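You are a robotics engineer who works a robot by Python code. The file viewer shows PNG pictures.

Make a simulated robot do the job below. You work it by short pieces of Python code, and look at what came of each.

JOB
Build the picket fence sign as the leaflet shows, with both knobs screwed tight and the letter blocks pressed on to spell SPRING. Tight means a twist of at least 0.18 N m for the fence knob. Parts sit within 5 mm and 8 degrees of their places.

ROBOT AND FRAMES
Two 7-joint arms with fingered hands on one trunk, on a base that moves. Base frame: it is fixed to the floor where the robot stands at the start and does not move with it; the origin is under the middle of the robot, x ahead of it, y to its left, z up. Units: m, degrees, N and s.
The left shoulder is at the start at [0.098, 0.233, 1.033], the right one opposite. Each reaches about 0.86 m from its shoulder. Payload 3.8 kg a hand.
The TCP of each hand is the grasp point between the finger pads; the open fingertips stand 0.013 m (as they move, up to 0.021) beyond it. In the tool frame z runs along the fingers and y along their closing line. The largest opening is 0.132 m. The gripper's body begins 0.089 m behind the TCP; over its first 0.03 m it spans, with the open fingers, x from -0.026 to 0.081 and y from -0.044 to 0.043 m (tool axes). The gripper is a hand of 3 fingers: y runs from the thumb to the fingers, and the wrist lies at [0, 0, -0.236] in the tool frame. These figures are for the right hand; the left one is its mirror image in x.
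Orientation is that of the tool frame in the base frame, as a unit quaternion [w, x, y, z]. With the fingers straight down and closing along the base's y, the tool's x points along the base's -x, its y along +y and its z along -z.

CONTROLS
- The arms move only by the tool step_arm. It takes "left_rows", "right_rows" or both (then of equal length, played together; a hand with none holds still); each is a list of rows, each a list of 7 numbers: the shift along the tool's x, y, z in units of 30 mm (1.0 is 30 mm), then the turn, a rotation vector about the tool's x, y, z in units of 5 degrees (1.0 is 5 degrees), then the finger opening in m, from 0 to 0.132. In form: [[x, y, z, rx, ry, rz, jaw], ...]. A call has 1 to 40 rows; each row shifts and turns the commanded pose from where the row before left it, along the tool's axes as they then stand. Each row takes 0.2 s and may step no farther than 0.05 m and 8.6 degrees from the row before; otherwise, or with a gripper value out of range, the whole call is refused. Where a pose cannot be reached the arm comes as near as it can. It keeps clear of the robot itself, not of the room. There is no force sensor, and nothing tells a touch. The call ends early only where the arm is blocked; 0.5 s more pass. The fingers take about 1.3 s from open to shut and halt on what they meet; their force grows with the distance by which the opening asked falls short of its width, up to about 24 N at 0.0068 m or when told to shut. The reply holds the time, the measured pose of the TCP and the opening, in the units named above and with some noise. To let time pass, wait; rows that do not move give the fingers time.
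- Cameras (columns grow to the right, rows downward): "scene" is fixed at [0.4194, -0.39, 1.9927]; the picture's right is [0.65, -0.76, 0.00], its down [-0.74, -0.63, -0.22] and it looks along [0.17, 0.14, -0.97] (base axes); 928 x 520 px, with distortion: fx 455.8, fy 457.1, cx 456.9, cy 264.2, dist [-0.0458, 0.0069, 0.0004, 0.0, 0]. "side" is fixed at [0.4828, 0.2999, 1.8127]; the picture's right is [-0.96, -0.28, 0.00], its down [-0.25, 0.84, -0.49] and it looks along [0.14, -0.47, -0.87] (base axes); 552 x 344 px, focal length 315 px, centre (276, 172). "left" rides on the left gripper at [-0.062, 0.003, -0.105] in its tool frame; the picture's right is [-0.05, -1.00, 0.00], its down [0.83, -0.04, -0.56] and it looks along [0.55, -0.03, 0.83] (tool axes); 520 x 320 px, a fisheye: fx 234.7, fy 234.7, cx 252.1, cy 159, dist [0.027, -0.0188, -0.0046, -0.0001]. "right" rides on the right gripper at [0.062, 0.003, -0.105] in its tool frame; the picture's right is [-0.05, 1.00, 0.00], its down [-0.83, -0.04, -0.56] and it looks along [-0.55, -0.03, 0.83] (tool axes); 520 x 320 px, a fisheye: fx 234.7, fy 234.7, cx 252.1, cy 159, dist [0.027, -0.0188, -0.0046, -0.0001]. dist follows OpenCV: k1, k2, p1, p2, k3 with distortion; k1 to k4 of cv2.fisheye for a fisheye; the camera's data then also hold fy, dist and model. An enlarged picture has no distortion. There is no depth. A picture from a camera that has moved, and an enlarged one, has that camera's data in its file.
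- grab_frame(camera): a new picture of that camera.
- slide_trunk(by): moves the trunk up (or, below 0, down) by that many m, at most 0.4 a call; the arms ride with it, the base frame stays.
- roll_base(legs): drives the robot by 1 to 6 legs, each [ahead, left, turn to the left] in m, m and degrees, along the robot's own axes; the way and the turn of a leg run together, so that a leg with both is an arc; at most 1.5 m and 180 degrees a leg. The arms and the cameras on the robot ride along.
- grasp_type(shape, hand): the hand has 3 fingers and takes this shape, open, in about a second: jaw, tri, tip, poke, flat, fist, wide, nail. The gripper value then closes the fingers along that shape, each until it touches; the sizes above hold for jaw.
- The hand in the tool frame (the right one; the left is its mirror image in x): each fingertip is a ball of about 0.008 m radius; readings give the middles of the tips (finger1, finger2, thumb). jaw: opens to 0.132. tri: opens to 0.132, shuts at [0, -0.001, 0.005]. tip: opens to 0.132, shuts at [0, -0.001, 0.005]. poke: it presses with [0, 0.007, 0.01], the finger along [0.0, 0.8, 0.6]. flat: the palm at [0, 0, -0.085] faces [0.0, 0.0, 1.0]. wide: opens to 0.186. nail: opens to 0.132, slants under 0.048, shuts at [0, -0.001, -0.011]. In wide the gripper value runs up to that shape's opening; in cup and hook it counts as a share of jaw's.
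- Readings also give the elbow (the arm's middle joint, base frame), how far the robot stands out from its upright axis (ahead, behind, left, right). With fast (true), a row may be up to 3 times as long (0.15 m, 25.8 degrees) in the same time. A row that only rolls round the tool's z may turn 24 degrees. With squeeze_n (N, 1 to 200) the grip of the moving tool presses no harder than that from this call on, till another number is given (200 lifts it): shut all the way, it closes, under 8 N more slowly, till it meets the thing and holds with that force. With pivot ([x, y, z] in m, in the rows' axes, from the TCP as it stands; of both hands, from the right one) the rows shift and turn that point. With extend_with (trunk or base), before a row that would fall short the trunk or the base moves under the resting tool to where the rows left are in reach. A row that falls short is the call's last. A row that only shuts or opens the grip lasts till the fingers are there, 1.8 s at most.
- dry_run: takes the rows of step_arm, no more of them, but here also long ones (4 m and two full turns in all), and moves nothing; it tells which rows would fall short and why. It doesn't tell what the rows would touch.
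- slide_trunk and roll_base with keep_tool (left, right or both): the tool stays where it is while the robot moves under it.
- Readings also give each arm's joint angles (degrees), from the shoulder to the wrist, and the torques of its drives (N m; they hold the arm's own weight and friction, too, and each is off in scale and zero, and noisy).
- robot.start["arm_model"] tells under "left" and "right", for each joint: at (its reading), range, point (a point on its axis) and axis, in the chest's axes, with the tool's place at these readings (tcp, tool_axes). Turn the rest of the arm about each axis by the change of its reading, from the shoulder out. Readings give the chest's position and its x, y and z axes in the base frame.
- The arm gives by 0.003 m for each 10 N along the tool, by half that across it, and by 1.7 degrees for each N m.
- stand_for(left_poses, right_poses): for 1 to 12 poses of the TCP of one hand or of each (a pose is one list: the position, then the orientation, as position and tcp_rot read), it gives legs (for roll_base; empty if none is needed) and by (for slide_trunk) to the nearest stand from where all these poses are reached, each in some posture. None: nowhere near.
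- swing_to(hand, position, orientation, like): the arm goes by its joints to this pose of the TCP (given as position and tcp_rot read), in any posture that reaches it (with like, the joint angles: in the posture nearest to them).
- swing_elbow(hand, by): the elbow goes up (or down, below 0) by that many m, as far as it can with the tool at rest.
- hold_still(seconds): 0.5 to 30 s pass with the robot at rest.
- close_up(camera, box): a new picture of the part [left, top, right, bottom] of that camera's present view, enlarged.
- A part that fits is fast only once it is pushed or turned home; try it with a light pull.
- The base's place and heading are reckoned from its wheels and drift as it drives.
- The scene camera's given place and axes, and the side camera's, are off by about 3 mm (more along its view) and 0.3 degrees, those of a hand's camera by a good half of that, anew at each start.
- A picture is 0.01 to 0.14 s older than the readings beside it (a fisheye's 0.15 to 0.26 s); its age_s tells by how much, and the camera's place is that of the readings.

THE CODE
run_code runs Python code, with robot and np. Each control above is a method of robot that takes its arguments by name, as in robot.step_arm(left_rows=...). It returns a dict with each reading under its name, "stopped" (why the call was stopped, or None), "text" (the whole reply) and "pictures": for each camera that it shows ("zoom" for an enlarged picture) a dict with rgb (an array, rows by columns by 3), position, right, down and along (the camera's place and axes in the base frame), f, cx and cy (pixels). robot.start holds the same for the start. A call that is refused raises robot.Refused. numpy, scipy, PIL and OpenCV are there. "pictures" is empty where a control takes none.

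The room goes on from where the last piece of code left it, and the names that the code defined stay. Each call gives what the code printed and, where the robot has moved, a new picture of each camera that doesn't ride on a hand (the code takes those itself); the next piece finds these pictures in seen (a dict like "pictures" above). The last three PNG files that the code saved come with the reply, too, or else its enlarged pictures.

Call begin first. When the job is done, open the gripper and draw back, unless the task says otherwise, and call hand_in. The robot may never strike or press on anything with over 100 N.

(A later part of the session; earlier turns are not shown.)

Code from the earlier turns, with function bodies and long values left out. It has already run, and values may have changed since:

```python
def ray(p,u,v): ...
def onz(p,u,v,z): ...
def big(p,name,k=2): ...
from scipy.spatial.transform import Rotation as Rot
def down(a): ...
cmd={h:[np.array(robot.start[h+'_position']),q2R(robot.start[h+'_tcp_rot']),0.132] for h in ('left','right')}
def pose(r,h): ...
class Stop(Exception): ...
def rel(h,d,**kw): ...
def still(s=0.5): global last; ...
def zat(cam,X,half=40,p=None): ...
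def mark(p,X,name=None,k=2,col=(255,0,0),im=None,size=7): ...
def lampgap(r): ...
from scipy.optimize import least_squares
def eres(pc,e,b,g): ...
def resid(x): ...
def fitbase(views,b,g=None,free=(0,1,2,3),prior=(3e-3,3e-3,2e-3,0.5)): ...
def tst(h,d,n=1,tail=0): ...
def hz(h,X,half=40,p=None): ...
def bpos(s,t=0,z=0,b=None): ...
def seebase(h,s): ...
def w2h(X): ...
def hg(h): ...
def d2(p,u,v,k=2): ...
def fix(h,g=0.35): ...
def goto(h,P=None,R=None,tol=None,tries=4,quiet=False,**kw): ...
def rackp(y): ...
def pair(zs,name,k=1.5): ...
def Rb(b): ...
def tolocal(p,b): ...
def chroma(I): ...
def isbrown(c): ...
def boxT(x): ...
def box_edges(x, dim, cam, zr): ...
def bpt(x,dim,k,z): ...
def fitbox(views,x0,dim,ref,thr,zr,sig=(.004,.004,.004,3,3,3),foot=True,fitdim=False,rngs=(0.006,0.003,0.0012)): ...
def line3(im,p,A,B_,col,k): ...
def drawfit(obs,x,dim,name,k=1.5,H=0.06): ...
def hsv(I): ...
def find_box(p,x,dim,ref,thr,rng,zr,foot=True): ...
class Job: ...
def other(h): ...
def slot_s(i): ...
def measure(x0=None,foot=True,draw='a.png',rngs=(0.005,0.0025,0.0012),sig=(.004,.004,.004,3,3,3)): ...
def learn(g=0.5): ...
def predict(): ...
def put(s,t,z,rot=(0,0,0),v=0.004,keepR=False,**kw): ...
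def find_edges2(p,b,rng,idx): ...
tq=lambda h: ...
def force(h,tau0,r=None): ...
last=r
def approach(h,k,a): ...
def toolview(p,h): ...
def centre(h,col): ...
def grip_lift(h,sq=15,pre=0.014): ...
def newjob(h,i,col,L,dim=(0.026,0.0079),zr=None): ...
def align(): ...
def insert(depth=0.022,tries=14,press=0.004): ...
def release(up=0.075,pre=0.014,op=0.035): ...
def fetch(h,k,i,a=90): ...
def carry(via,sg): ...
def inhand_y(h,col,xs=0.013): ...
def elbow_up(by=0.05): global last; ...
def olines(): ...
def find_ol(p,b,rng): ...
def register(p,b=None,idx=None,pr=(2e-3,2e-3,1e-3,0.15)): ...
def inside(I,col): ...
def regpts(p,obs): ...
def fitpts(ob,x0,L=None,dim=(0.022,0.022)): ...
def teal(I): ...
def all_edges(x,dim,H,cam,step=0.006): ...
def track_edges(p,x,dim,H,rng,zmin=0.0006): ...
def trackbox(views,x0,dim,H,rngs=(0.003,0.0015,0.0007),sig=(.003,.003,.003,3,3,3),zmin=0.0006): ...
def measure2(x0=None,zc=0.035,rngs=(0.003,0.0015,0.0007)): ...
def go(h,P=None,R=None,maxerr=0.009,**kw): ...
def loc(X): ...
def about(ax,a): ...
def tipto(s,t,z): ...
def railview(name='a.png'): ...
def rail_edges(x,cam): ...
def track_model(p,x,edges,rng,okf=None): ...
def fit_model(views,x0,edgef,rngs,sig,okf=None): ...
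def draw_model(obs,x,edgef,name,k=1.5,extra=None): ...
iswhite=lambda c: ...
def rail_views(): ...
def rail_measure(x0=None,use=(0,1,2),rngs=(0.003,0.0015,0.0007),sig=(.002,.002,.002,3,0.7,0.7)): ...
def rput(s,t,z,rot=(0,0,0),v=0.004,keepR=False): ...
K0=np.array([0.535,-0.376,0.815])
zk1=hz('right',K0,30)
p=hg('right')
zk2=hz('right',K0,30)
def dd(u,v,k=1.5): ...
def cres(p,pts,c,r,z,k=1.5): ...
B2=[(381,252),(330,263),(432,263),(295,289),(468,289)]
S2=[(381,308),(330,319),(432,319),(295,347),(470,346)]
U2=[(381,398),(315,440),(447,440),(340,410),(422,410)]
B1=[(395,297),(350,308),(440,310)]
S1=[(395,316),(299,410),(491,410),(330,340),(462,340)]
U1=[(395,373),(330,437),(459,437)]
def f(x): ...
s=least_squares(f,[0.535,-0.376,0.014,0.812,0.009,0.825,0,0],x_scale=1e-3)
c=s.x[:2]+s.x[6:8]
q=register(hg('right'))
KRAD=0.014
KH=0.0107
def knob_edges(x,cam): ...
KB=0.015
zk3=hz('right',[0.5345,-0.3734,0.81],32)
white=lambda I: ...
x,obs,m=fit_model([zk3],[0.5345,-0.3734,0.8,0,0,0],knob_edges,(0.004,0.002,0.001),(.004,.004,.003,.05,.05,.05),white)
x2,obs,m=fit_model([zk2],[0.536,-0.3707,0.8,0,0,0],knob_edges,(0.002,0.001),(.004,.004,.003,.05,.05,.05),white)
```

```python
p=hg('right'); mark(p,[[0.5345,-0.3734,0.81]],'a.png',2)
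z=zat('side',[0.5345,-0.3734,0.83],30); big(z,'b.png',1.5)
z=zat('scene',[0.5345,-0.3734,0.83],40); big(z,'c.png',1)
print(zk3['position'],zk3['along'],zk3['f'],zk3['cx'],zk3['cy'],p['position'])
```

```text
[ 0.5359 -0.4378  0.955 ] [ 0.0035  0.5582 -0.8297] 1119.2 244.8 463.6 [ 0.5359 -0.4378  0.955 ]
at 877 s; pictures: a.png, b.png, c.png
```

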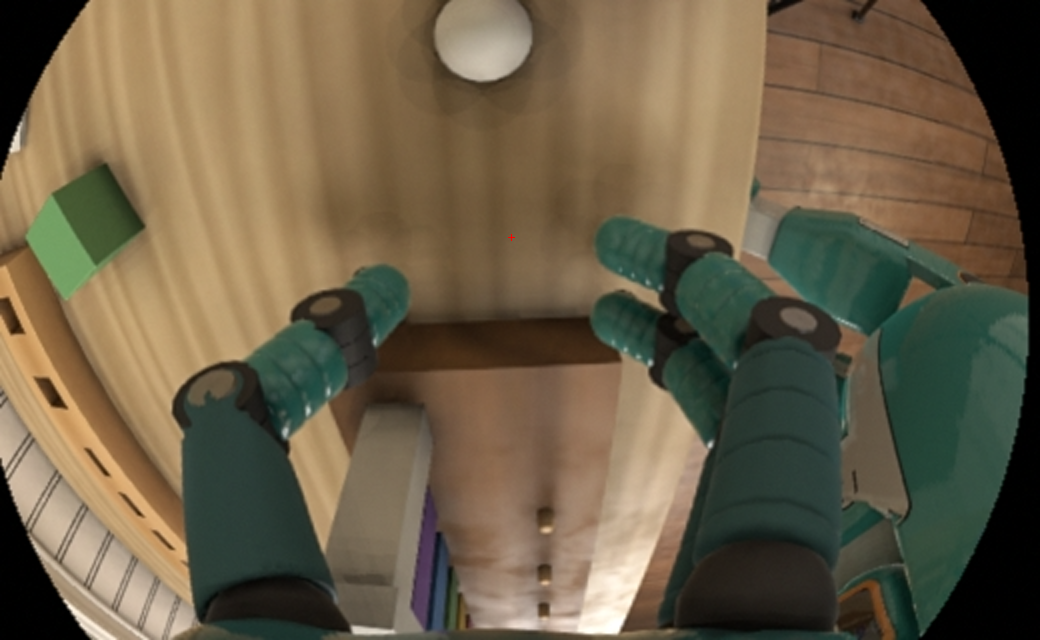

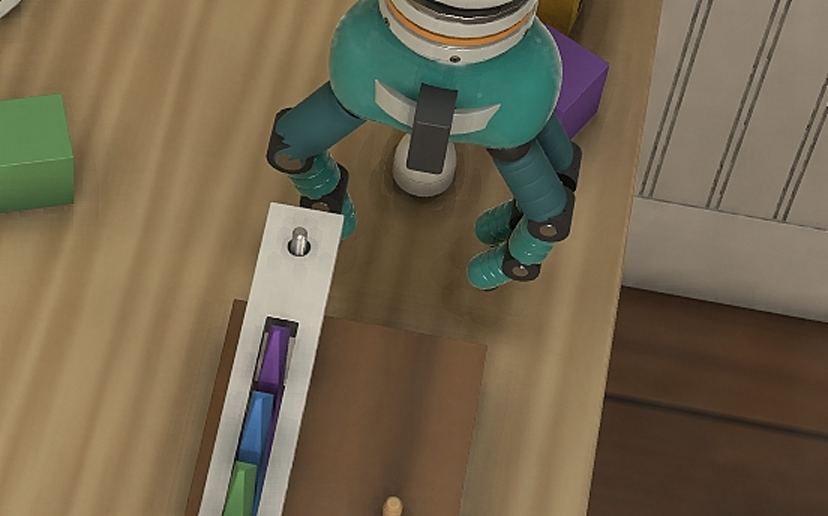

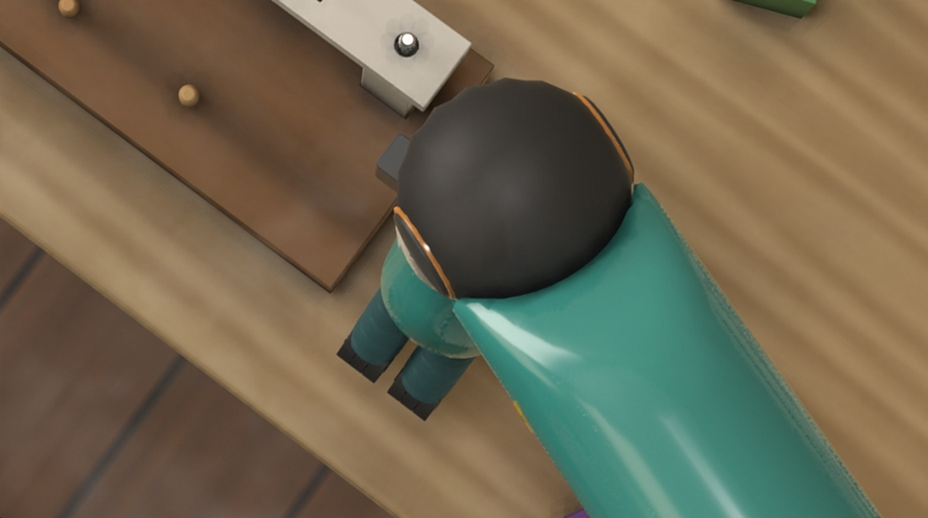

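```python
Kn=onz(p,*d2(p,483,35) if False else ((483+.5)/2-.5,(35+.5)/2-.5),0.812); print(Kn)
goto('right',[0.535,-0.385,0.89],v=0.012)
goto('right',[Kn[0],Kn[1],0.89],v=0.012)
zk3=hz('right',Kn,32)
x,obs,m=fit_model([zk3],[Kn[0],Kn[1],0.8,0,0,0],knob_edges,(0.004,0.002,0.001),(.004,.004,.003,.05,.05,.05),None)
print(x,m); draw_model(obs,x,knob_edges,'a.png')
still(2)
zk4=hz('right',Kn,32)
x,obs,m=fit_model([zk4],[Kn[0],Kn[1],0.8,0,0,0],knob_edges,(0.004,0.002,0.001),(.004,.004,.003,.05,.05,.05),None)
print(x,m); big(hg('right'),'b.png',2)
```

```text
[ 0.5426 -0.439   0.812 ]
right t=879 [ 0.5349 -0.3841  0.8899] err [-0.1  0.9 -0.1] rot [-0. -0. -0.] w 0.0504 q [140.  94. -91. 136. -69.  85.  66.] lamp 0.092
right t=881 [ 0.5427 -0.4391  0.8911] err [ 0.1 -0.1  1.1] rot [ 0.1  0.1 -0.5] w 0.0504 q [137. 103. -91. 134. -70.  88.  55.] lamp 0.092
[ 0.5409 -0.4386  0.8003 -0.0022 -0.0072 -0.    ] 0.03324476240721494
[ 0.5408 -0.4387  0.8006 -0.0013 -0.0068 -0.    ] 0.03129537873987613
at 883 s; pictures: scene, side, a.png, b.png
```

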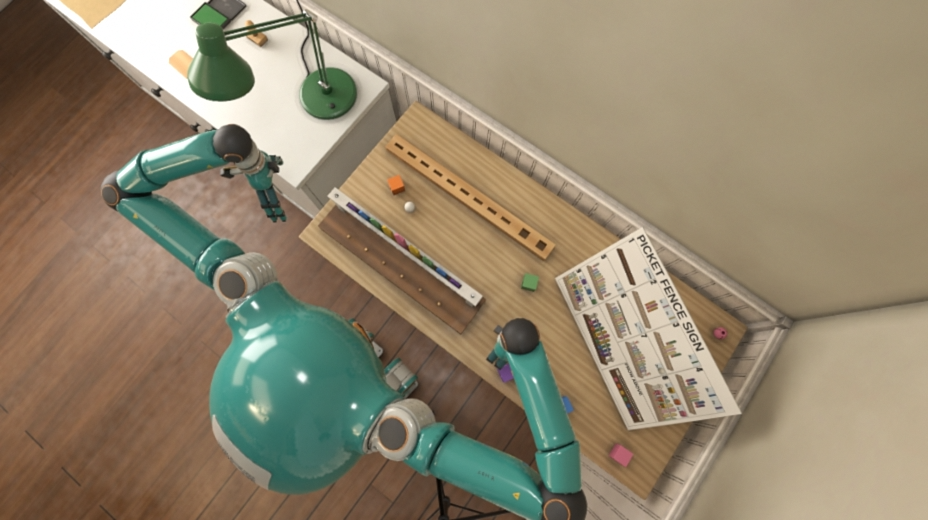

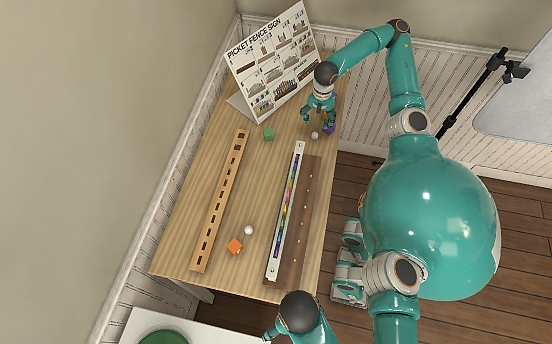

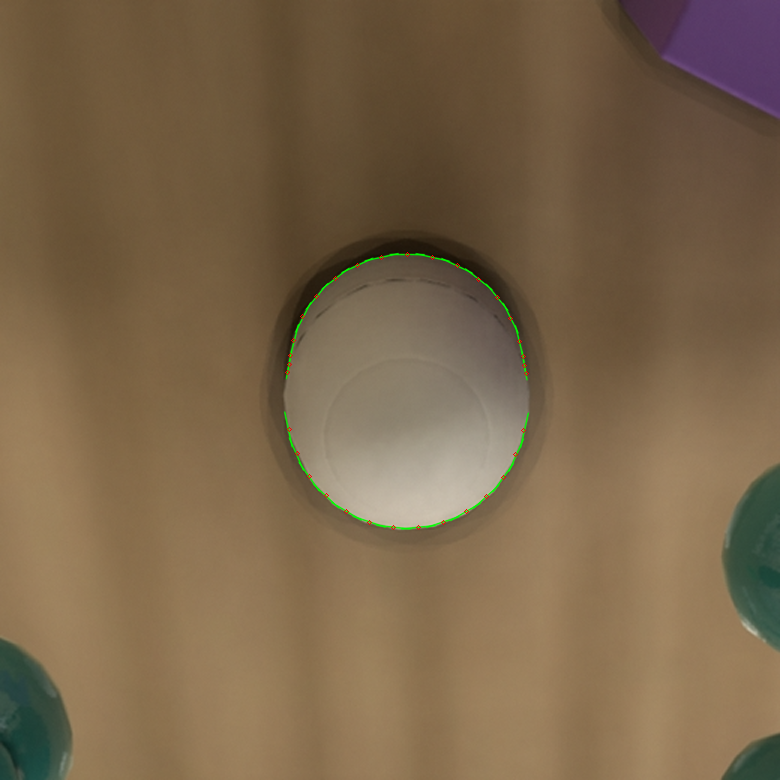

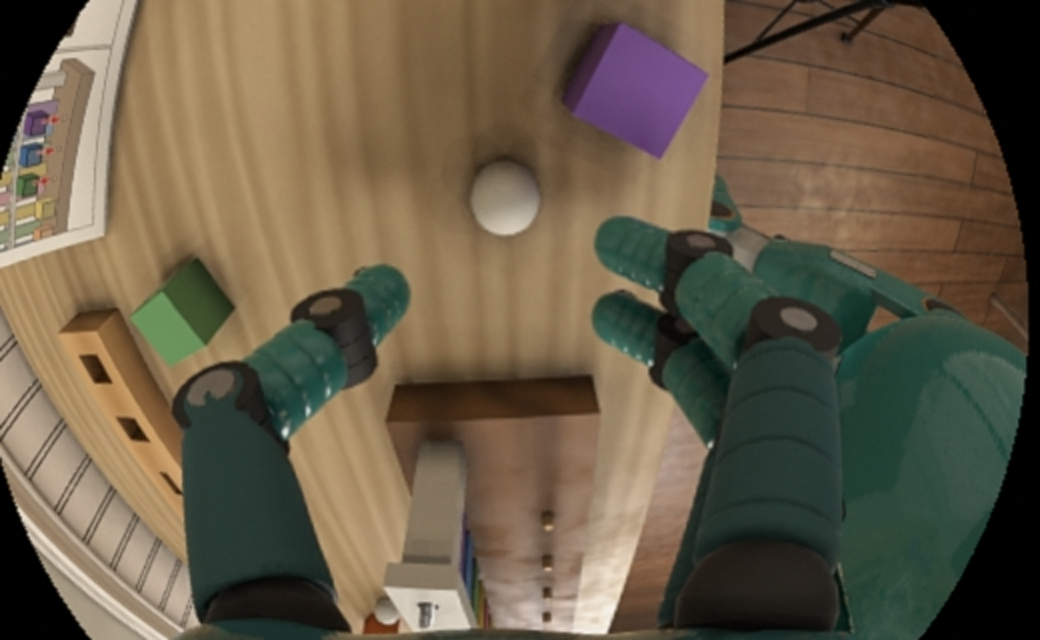

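```python
def knob_fit(h,X,name=None,rngs=(0.004,0.002,0.001),sig=(.004,.004,.003,.05,.05,.05),rot=(0,0,0),half=34):
    z=hz(h,np.array(X)+[0,0,0.01],half)
    x,obs,m=fit_model([z],[*X,*rot],knob_edges,rngs,sig,None)
    if name: draw_model(obs,x,knob_edges,name)
    print('knob',x.round(4),'res %.3f'%m,'n',len(obs[0][1])); return x,len(obs[0][1])
K=x[:3].copy()
goto('right',[K[0],K[1],0.865],down(55),v=0.012,jaw=0.044)
goto('right',[K[0],K[1],0.845],v=0.008)
x,n=knob_fit('right',K,'a.png'); K=x[:3].copy()
big(hg('right'),'b.png',2); print(last['right_fingertips'])
```

```text
right t=885 [ 0.5413 -0.4383  0.8648] err [ 0.5  0.4 -0.2] rot [0.  0.2 0. ] w 0.0453 q [133. 103. -93. 135. -74.  84.  94.] lamp 0.093
right t=886 [ 0.5425 -0.4426  0.8453] err [ 1.7 -3.9  0.3] rot [0.  0.1 0. ] w 0.0453 q [130. 103. -94. 136. -77.  81.  94.] lamp 0.092
knob [ 0.5426 -0.4377  0.7997  0.0047 -0.0057 -0.    ] res 0.066 n 33
[[0.0127, 0.0301, 0.005], [-0.0121, 0.03, 0.0054], [-0.0002, -0.0306, 0.0038]]
at 886 s; pictures: scene, side, a.png, b.png
```

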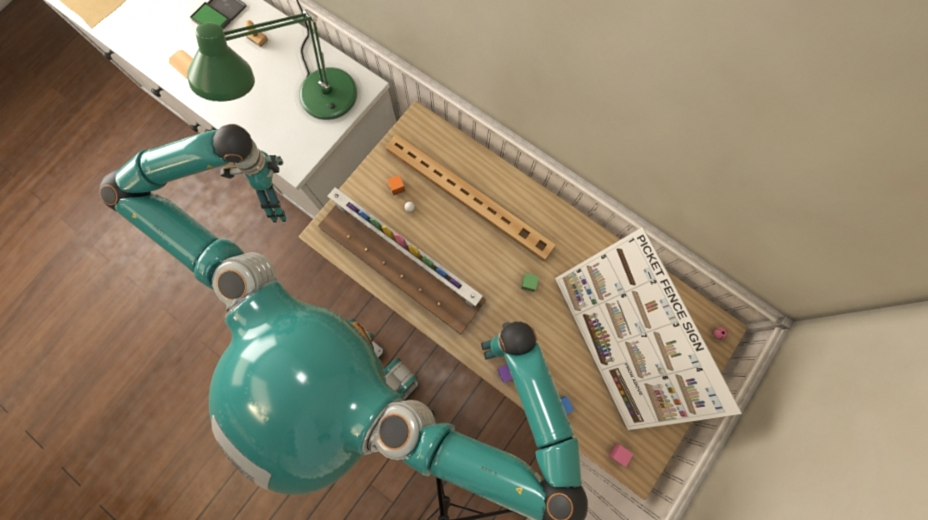

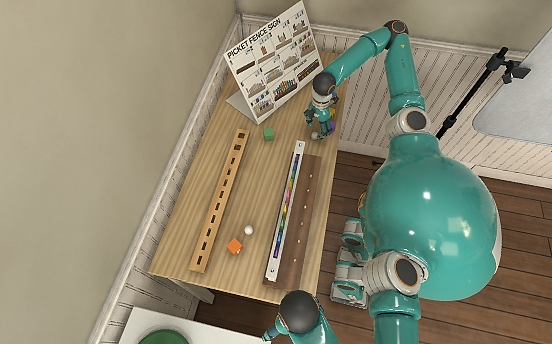

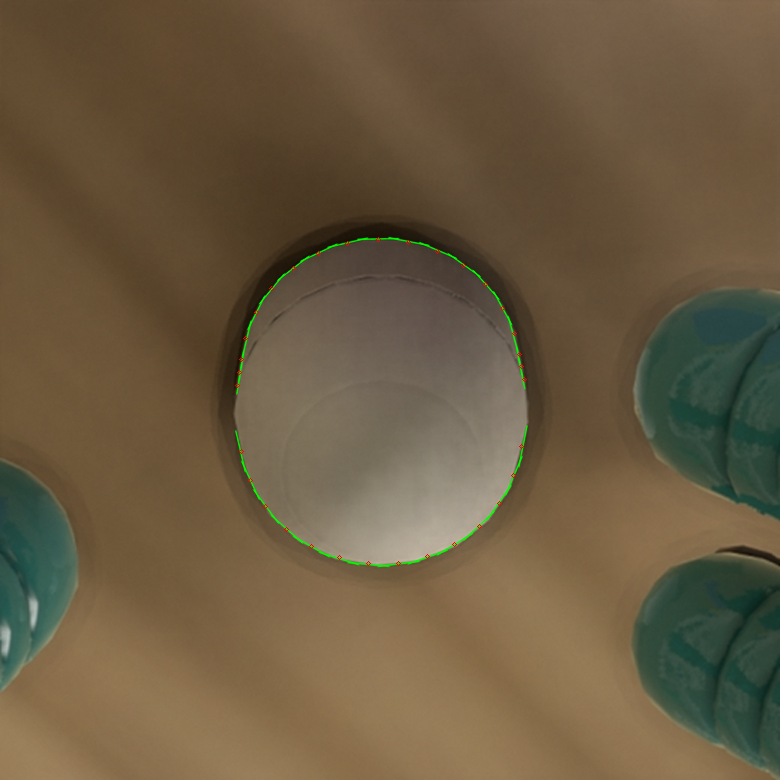

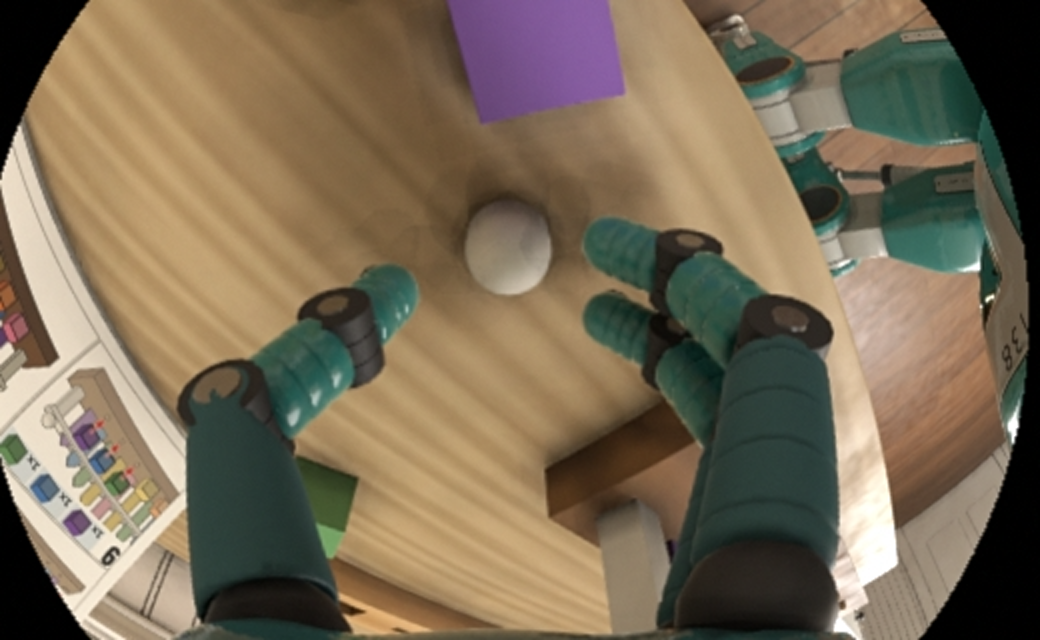

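```python
def knob_tgt(h,K,dz=0.015): return K+[0,0,dz]-0.0013*cmd[h][1][:,1]
goto('right',knob_tgt('right',K,0.03),v=0.006)
x,n=knob_fit('right',K); K=x[:3].copy()
goto('right',knob_tgt('right',K,0.0152),v=0.004,tol=0.001)
x,n=knob_fit('right',K,'a.png'); K=x[:3].copy()
P,R=pose(last,'right'); print('in tool',(R.T@(K-P)*1e3).round(1))
```

```text
right t=888 [ 0.5413 -0.4356  0.8302] err [-2.4  2.8  0.5] rot [0.  0.1 0. ] w 0.0453 q [129. 101. -95. 137. -80.  79.  96.] lamp 0.092
knob [ 0.5413 -0.4371  0.8014  0.004  -0.0072  0.    ] res 0.069 n 33
right t=891 [ 0.5426 -0.4385  0.8168] err [ 0.2 -0.6  0.2] rot [0. 0. 0.] w 0.0453 q [126. 101. -96. 137. -82.  77.  95.] lamp 0.093
knob [ 0.5415 -0.4379  0.802   0.004  -0.0063 -0.    ] res 0.086 n 33
in tool [ 0.1  1.2 14.8]
at 891 s; pictures: scene, side, a.png
```

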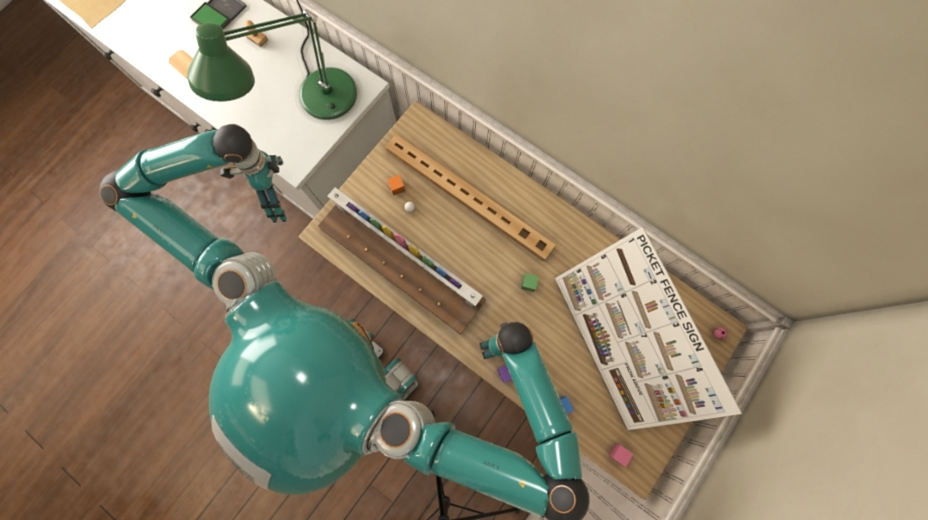

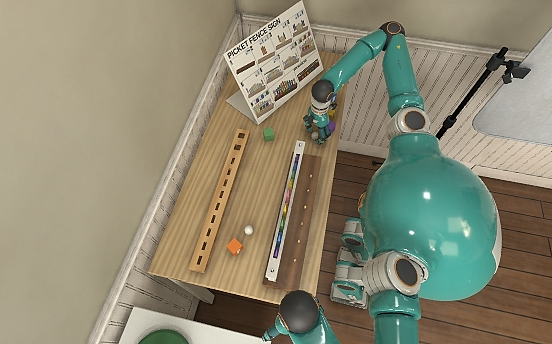

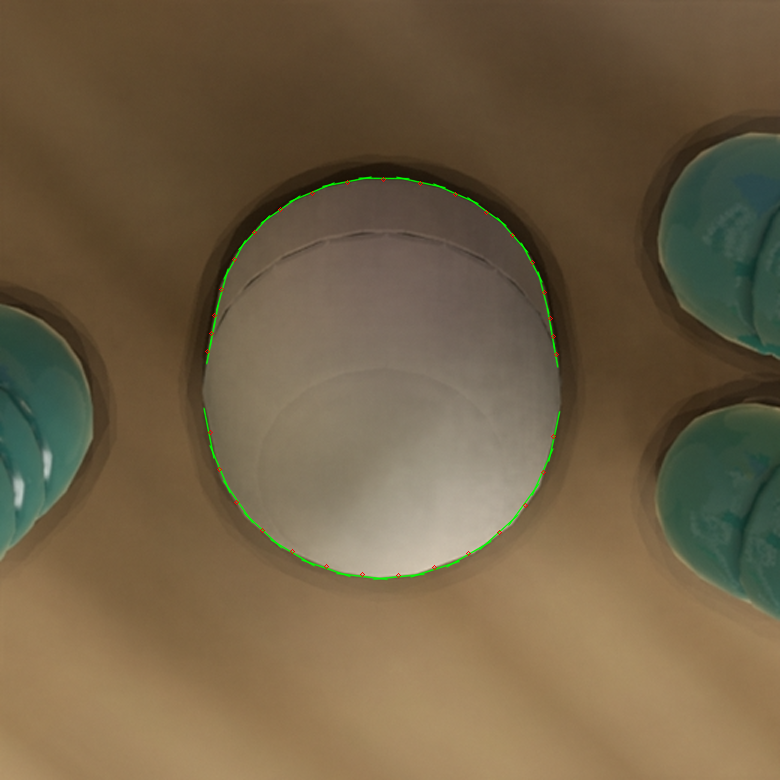

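```python
t0=tq('right'); zc=None
for i in range(6):
    rel('right',[0,0,-0.0012],quiet=True); still(0.5); F=force('right',t0); P=pose(last,'right')[0]
    print(P,cmd['right'][0][2].round(4),F.round(1),last['right_fingertips'])
    if F[2]<-2: break
```

```text
[ 0.5424 -0.4379  0.8157] 0.8154 [0.1 0.  1.2] [[0.0127, 0.0301, 0.005], [-0.0121, 0.03, 0.0054], [-0.0002, -0.0306, 0.0038]]
[ 0.5432 -0.4381  0.8159] 0.8142 [ 0.1  0.2 -0.2] [[0.0127, 0.0301, 0.005], [-0.0121, 0.03, 0.0054], [-0.0002, -0.0306, 0.0038]]
[ 0.5437 -0.4385  0.8158] 0.813 [-0.2 -1.3 -1.9] [[0.0126, 0.0307, 0.0052], [-0.0121, 0.03, 0.0054], [-0.0002, -0.0306, 0.0038]]
[ 0.5429 -0.4386  0.8142] 0.8118 [-0.1 -1.9 -7.2] [[0.0117, 0.0305, 0.0048], [-0.0119, 0.0304, 0.0053], [-0.0002, -0.0306, 0.0038]]
at 895 s; pictures: scene, side
```

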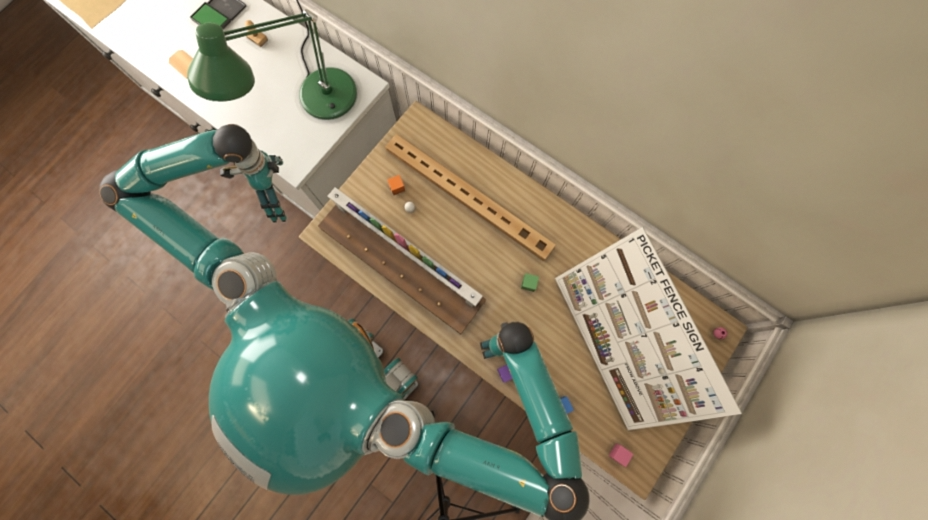

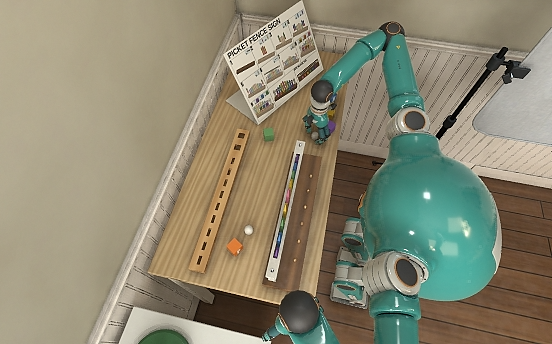

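```python
cmd['right'][0][2]=0.8118
goto('right',[0.5424,-0.4381,0.8168],v=0.003)
x,n=knob_fit('right',K); K=x[:3].copy(); P,R=pose(last,'right'); print('in tool',(R.T@(K-P)*1e3).round(1))
go('right',jaw=0.032,quiet=True); go('right',jaw=0.0,squeeze_n=7,quiet=True); still(0.5)
print(last['right_gripper_width'],last['right_fingertips'])
rel('right',[0,0,0.02],v=0.005,quiet=True); still(0.5)
print(last['right_gripper_width'],last['right_fingertips'])
def knob_in(h,name=None,k0=(0,0.0013,0.015),tilt=2):
    P,R=pose(last,h); z=hz(h,P+R@(np.array(k0)-[0,0,0.01]),40)
    x,obs,m=fit_model([z],[*(P+R@k0),0,0,0],knob_edges,(0.003,0.0015,0.0008),(.003,.003,.003,tilt,tilt,.05),None)
    if name: draw_model(obs,x,knob_edges,name)
    k=R.T@(x[:3]-P); print('knob in tool',(k*1e3).round(1),'tilt',x[3:5].round(1),'res %.3f'%m,len(obs[0][1])); return k,x
k,x=knob_in('right','a.png')
```

```text
right t=897 [ 0.5451 -0.4382  0.8173] err [ 2.7 -0.1  0.5] rot [-0.  -0.1  0. ] w 0.0428 q [126. 101. -96. 136. -82.  77.  95.] lamp 0.092
knob [ 0.542  -0.4384  0.8011  0.0042 -0.0075 -0.    ] res 0.102 n 33
in tool [ 2.   2.4 16.2]
0.0193 [[0.0119, 0.0191, 0.0051], [-0.0116, 0.0186, 0.0057], [0.0002, -0.0187, 0.004]]
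0.0193 [[0.0119, 0.0191, 0.0051], [-0.0116, 0.0186, 0.0057], [0.0002, -0.0187, 0.004]]
knob in tool [ 1.5  2.7 16.2] tilt [ 2.3 -3.2] res 0.043 28
at 901 s; pictures: scene, side, a.png
```

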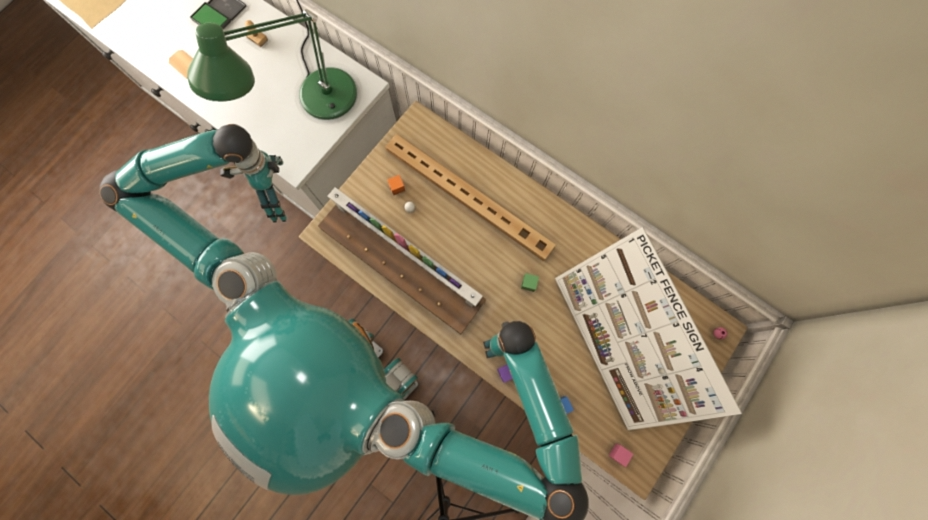

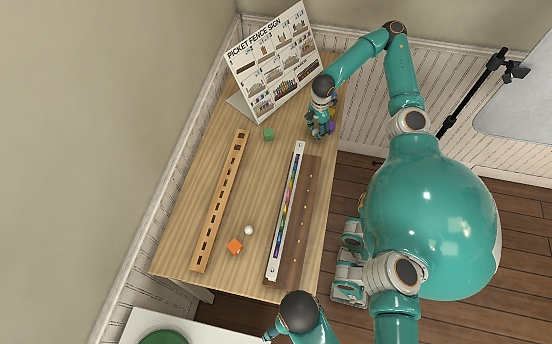

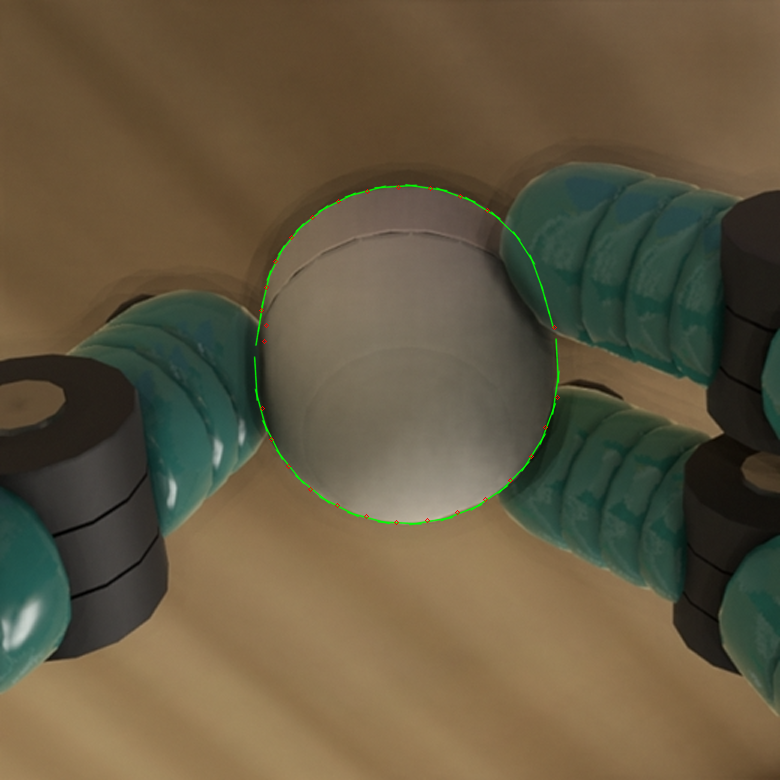

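```python
goto('right',cmd['right'][0]*[1,1,0]+[0,0,0.8215],v=0.005)
t0=tq('right')
for i in range(6):
    rel('right',[0,0,-0.0013],quiet=True); still(0.5); F=force('right',t0); P=pose(last,'right')[0]
    print(P,F.round(1))
    if F[2]<-1.0 or P[2]<0.8172: break
go('right',jaw=0.036,quiet=True); still(0.5)
def centre_knob(h,K,dz=0.0155,tol=0.0007,n=6,k0=(0,0.002)):
    for i in range(n):
        x,ne=knob_fit(h,K); P,R=pose(last,h); k=R.T@(x[:3]-P); print(' in tool',(k*1e3).round(1))
        if ne<15 or np.linalg.norm(x[:3]-K)>0.008: raise Stop('knob not found')
        K=x[:3].copy(); e=k-[k0[0],k0[1],dz]
        if np.hypot(e[0],e[1]*0.6)<tol and abs(e[2])<0.0011: return K,True
        if i<n-1: go(h,cmd[h][0]+R@e*0.85,quiet=True); still(0.5)
    return K,False
K,ok=centre_knob('right',x[:3]*[1,1,0]+[0,0,0.8015]); print(ok)
```

```text
right t=902 [ 0.542  -0.4375  0.8214] err [-1.3  0.6 -0.1] rot [-0.  -0.1  0. ] w 0.0193 q [126. 101. -94. 136. -81.  78.  95.] lamp 0.092
[ 0.5427 -0.4367  0.8199] [ 0.1  0.  -0.3]
[ 0.5426 -0.4393  0.82  ] [ 0.3  0.  -1.2]
knob [ 0.5397 -0.438   0.8005  0.0045 -0.0062 -0.    ] res 0.086 n 33
 in tool [ 0.6  3.1 19.6]
knob [ 0.5409 -0.4384  0.8005  0.0039 -0.007  -0.    ] res 0.098 n 33
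 in tool [-0.2  1.3 16. ]
True
at 907 s; pictures: scene, side, 2195_zoom.png, 2199_zoom.png
```

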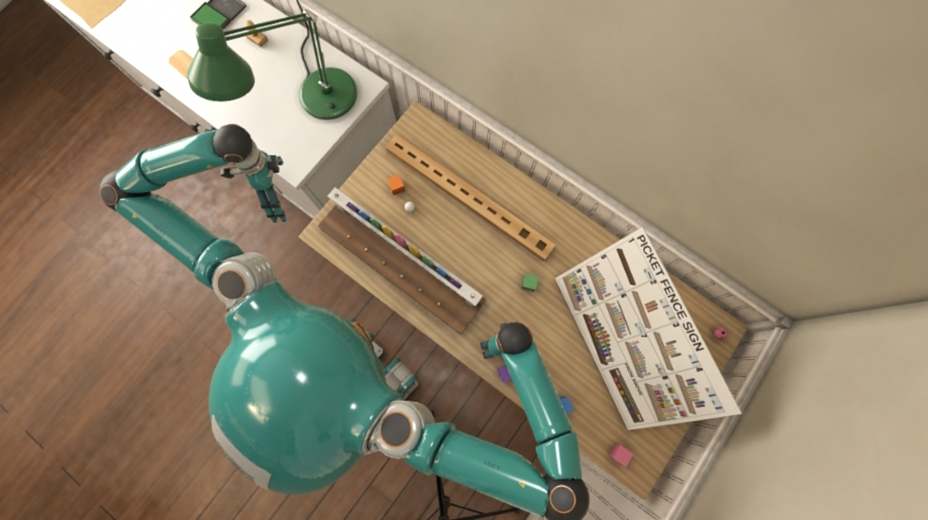

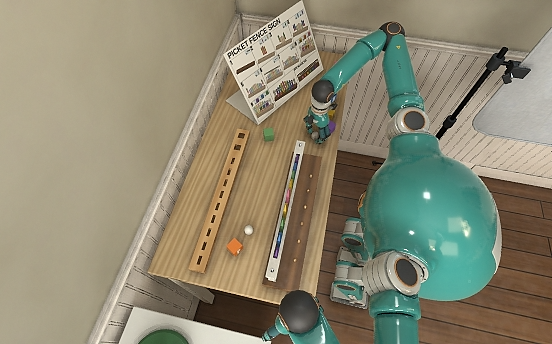

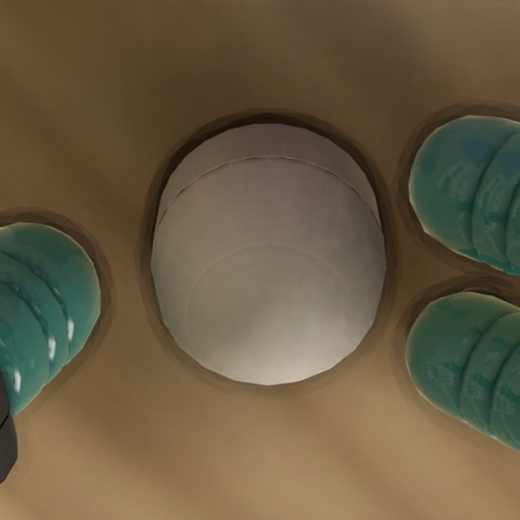

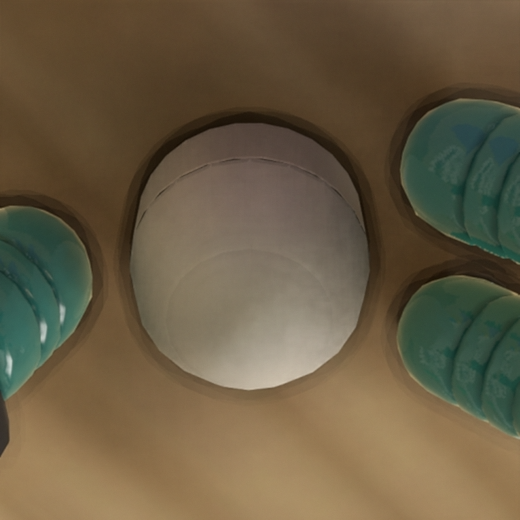

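```python
go('right',jaw=0.026,quiet=True); go('right',jaw=0.0,squeeze_n=7,quiet=True); still(0.5)
print(last['right_gripper_width'],last['right_fingertips'])
rel('right',[0,0,0.02],v=0.005,quiet=True); still(0.5)
k,x=knob_in('right','a.png')
goto('right',[0.55,-0.42,0.97],v=0.015)
goto('left',[0.47,0.225,0.975],jaw=0.04,v=0.012)
for P,a in (([0.50,0.21,0.98],125),([0.55,0.17,0.985],110),([0.60,0.13,0.985],95),([0.64,0.08,0.985],80),([0.67,0.02,0.98],60)):
    goto('left',P,down(a),v=0.015)
    if lampgap(last)<0.035: elbow_up(-0.03) if False else None
```

```text
0.0201 [[0.0122, 0.0199, 0.0046], [-0.0122, 0.0183, 0.005], [-0.0006, -0.0184, 0.0039]]
knob in tool [ 1.5  1.7 13.5] tilt [-0.4 -1.9] res 0.061 28
right t=915 [ 0.5501 -0.4195  0.9681] err [ 0.1  0.5 -1.9] rot [ 0.   0.1 -0.1] w 0.0195 q [146.  97. -87. 126. -61.  98.  95.] lamp 0.091
left t=916 [0.4708 0.2224 0.9735] err [ 0.8 -2.6 -1.5] rot [-0.3 -0.3  0.1] w 0.0529 q [143. 124. -79. 133. -59. 109.  90.] lamp 0.094
left t=918 [0.5015 0.2069 0.9809] err [ 1.5 -3.1  0.9] rot [ 0.  0. -0.] w 0.041 q [142. 117. -79. 129. -59. 107.  82.] lamp 0.081
left t=920 [0.5489 0.1724 0.9849] err [-1.1  2.4 -0.1] rot [0.  0.4 0.2] w 0.041 q [140. 105. -79. 122. -61. 104.  71.] lamp 0.06
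left t=922 [0.5976 0.1329 0.9846] err [-2.4  2.9 -0.4] rot [-0.2 -0.2 -0.2] w 0.041 q [141.  94. -83. 115. -63. 101.  59.] lamp 0.042
left t=924 [0.6419 0.0784 0.9852] err [ 1.9 -1.6  0.2] rot [-0.  -0.3  0.2] w 0.041 q [139.  82. -81. 107. -65. 100.  48.] lamp 0.027
left t=926 [0.6722 0.0203 0.9794] err [ 2.2  0.3 -0.6] rot [-0.1 -0.2  0.1] w 0.041 q [137.  70. -79.  99. -67.  99.  31.] lamp 0.039
at 925 s; pictures: scene, side, a.png
```

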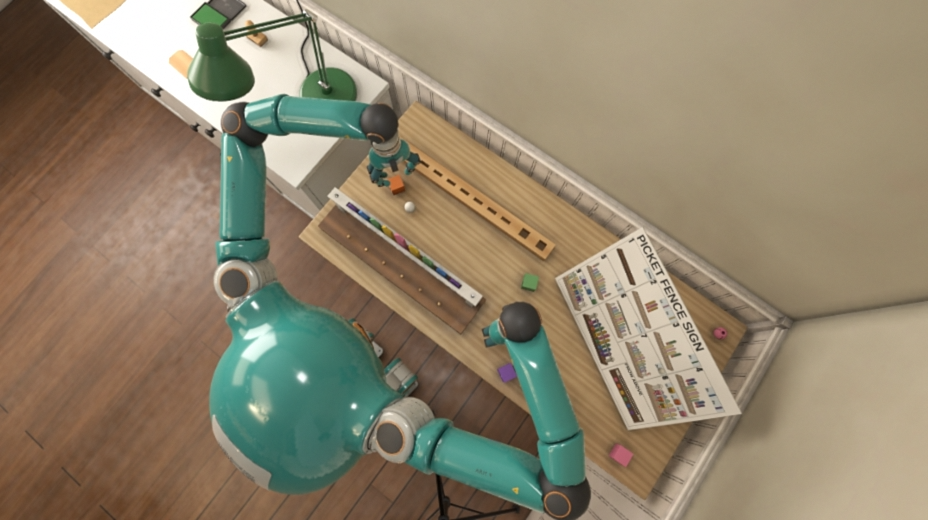

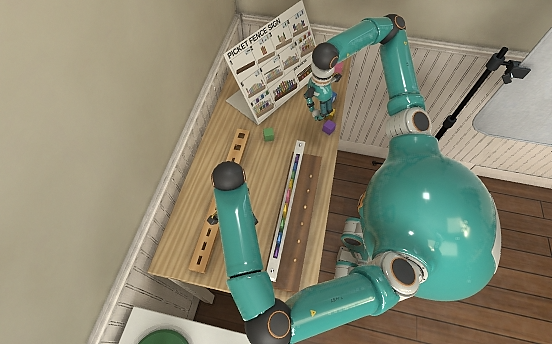

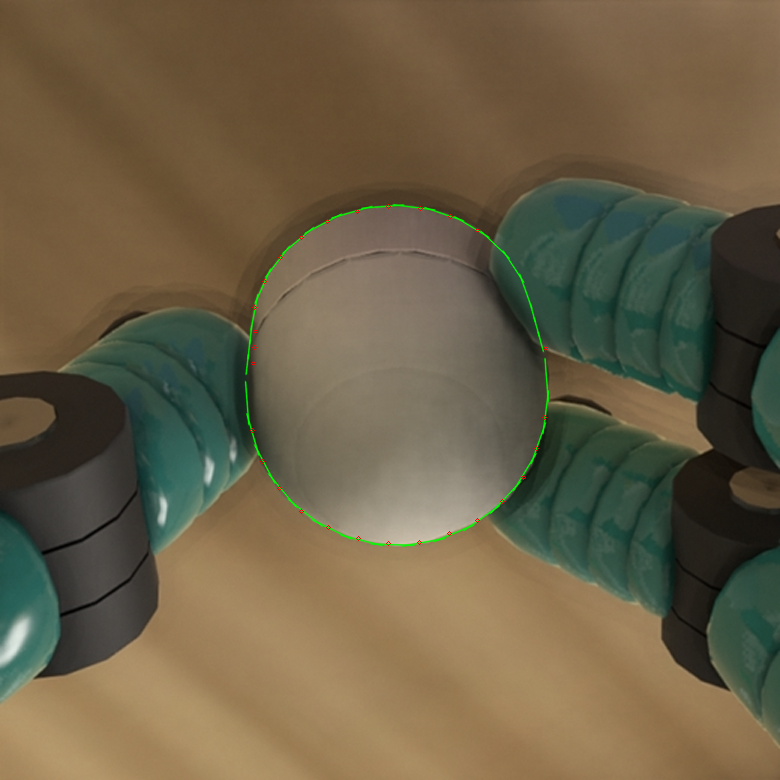

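```python
goto('left',[0.69,-0.10,0.96],down(45),v=0.02)
goto('left',[0.69,-0.17,0.90],down(40),v=0.015,jaw=0.11)
SR=bpos(0.2141,0,0.099); SL=bpos(-0.2141,0,0.099); print(SR,SL)
goto('right',[0.572,-0.335,0.985],down(93.3),v=0.015)
zr=hz('right',SR,45); zl=hz('left',SR,30)
pair([zr,zl],'a.png'); big(hg('left'),'b.png',2)
```

```text
left t=928 [ 0.6885 -0.1005  0.9609] err [-1.5 -0.5  0.9] rot [ 0.1  0.1 -0.1] w 0.041 q [137.  50. -79.  88. -70.  97.  24.] lamp 0.122
left t=930 [ 0.6912 -0.1709  0.9018] err [ 1.2 -0.9  1.8] rot [ 0.  0. -0.] w 0.1098 q [134.  39. -82.  82. -73.  91.  23.] lamp 0.177
[ 0.5739 -0.3041  0.9307] [0.5491 0.1234 0.9307]
right t=932 [ 0.5743 -0.3346  0.9857] err [2.3 0.4 0.7] rot [-0.3 -0.  -0.2] w 0.0189 q [146.  81. -83. 119. -59.  96.  68.] lamp 0.177
at 932 s; pictures: scene, side, a.png, b.png
```

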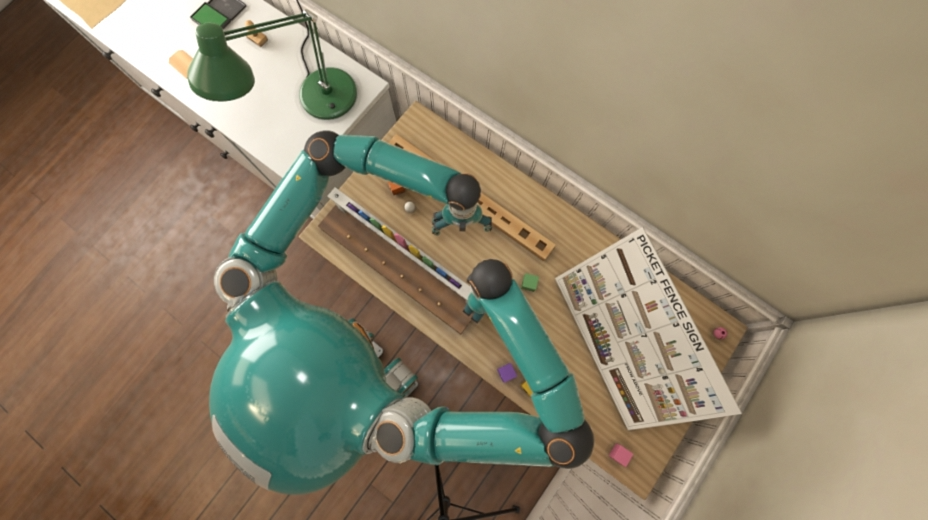

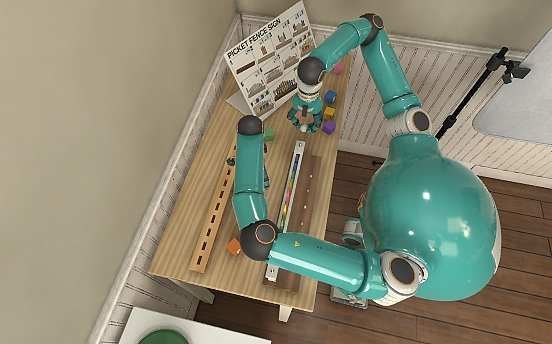

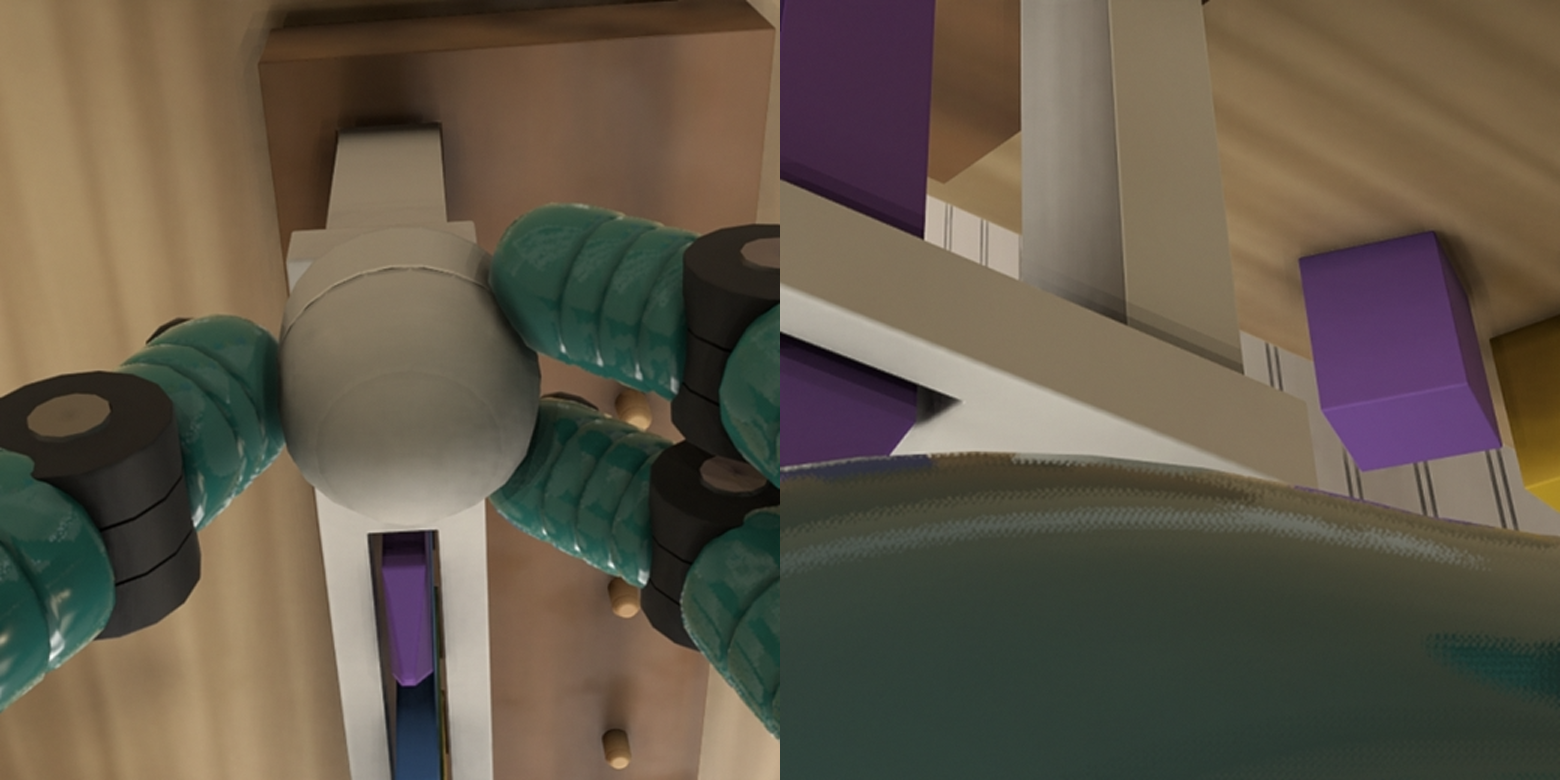

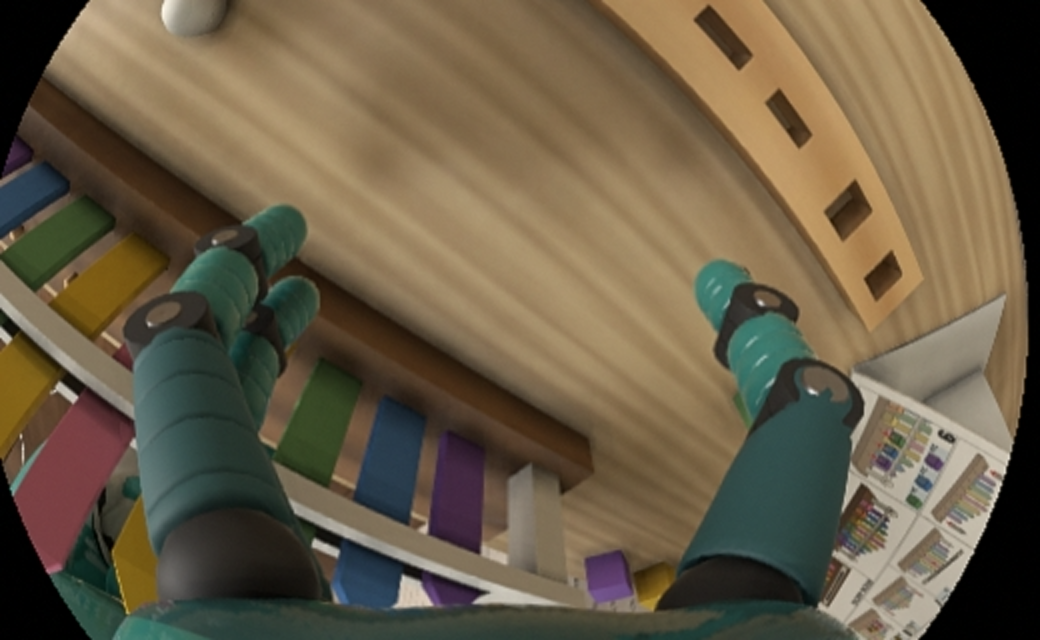

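```python
dv=np.array([-np.cos(np.radians(45)),-np.sin(np.radians(45)),0]); ax=np.cross([0,0,-1.],dv)
Rl=Rot.from_rotvec(ax*np.radians(18)).as_matrix()@down(45)
print(go('left',[0.675,-0.19,0.895],Rl,dry=True))
goto('left',[0.675,-0.19,0.895],Rl,v=0.01,w=3)
goto('right',[0.575,-0.36,0.975],v=0.01)
zr=hz('right',SR,45); zl=hz('left',SR,30)
pair([zr,zl],'a.png'); big(hg('left'),'b.png',2)
```

```text
every row is in reach
left fingertips at the last pose, as now bent (base frame): [[0.639, -0.139, 0.886], [0.623, -0.155, 0.894], [0.72, -0.236, 0.891]]
left t=935 [ 0.6759 -0.1897  0.894 ] err [ 0.9  0.3 -1. ] rot [ 0.  -0.1 -0. ] w 0.1098 q [128.  41. -76.  78. -63.  88.  22.] lamp 0.16
right t=936 [ 0.5736 -0.3596  0.9764] err [-1.4  0.4  1.4] rot [-0.2 -0.  -0.1] w 0.0189 q [144.  85. -83. 121. -60.  96.  65.] lamp 0.16
at 936 s; pictures: scene, side, a.png, b.png
```

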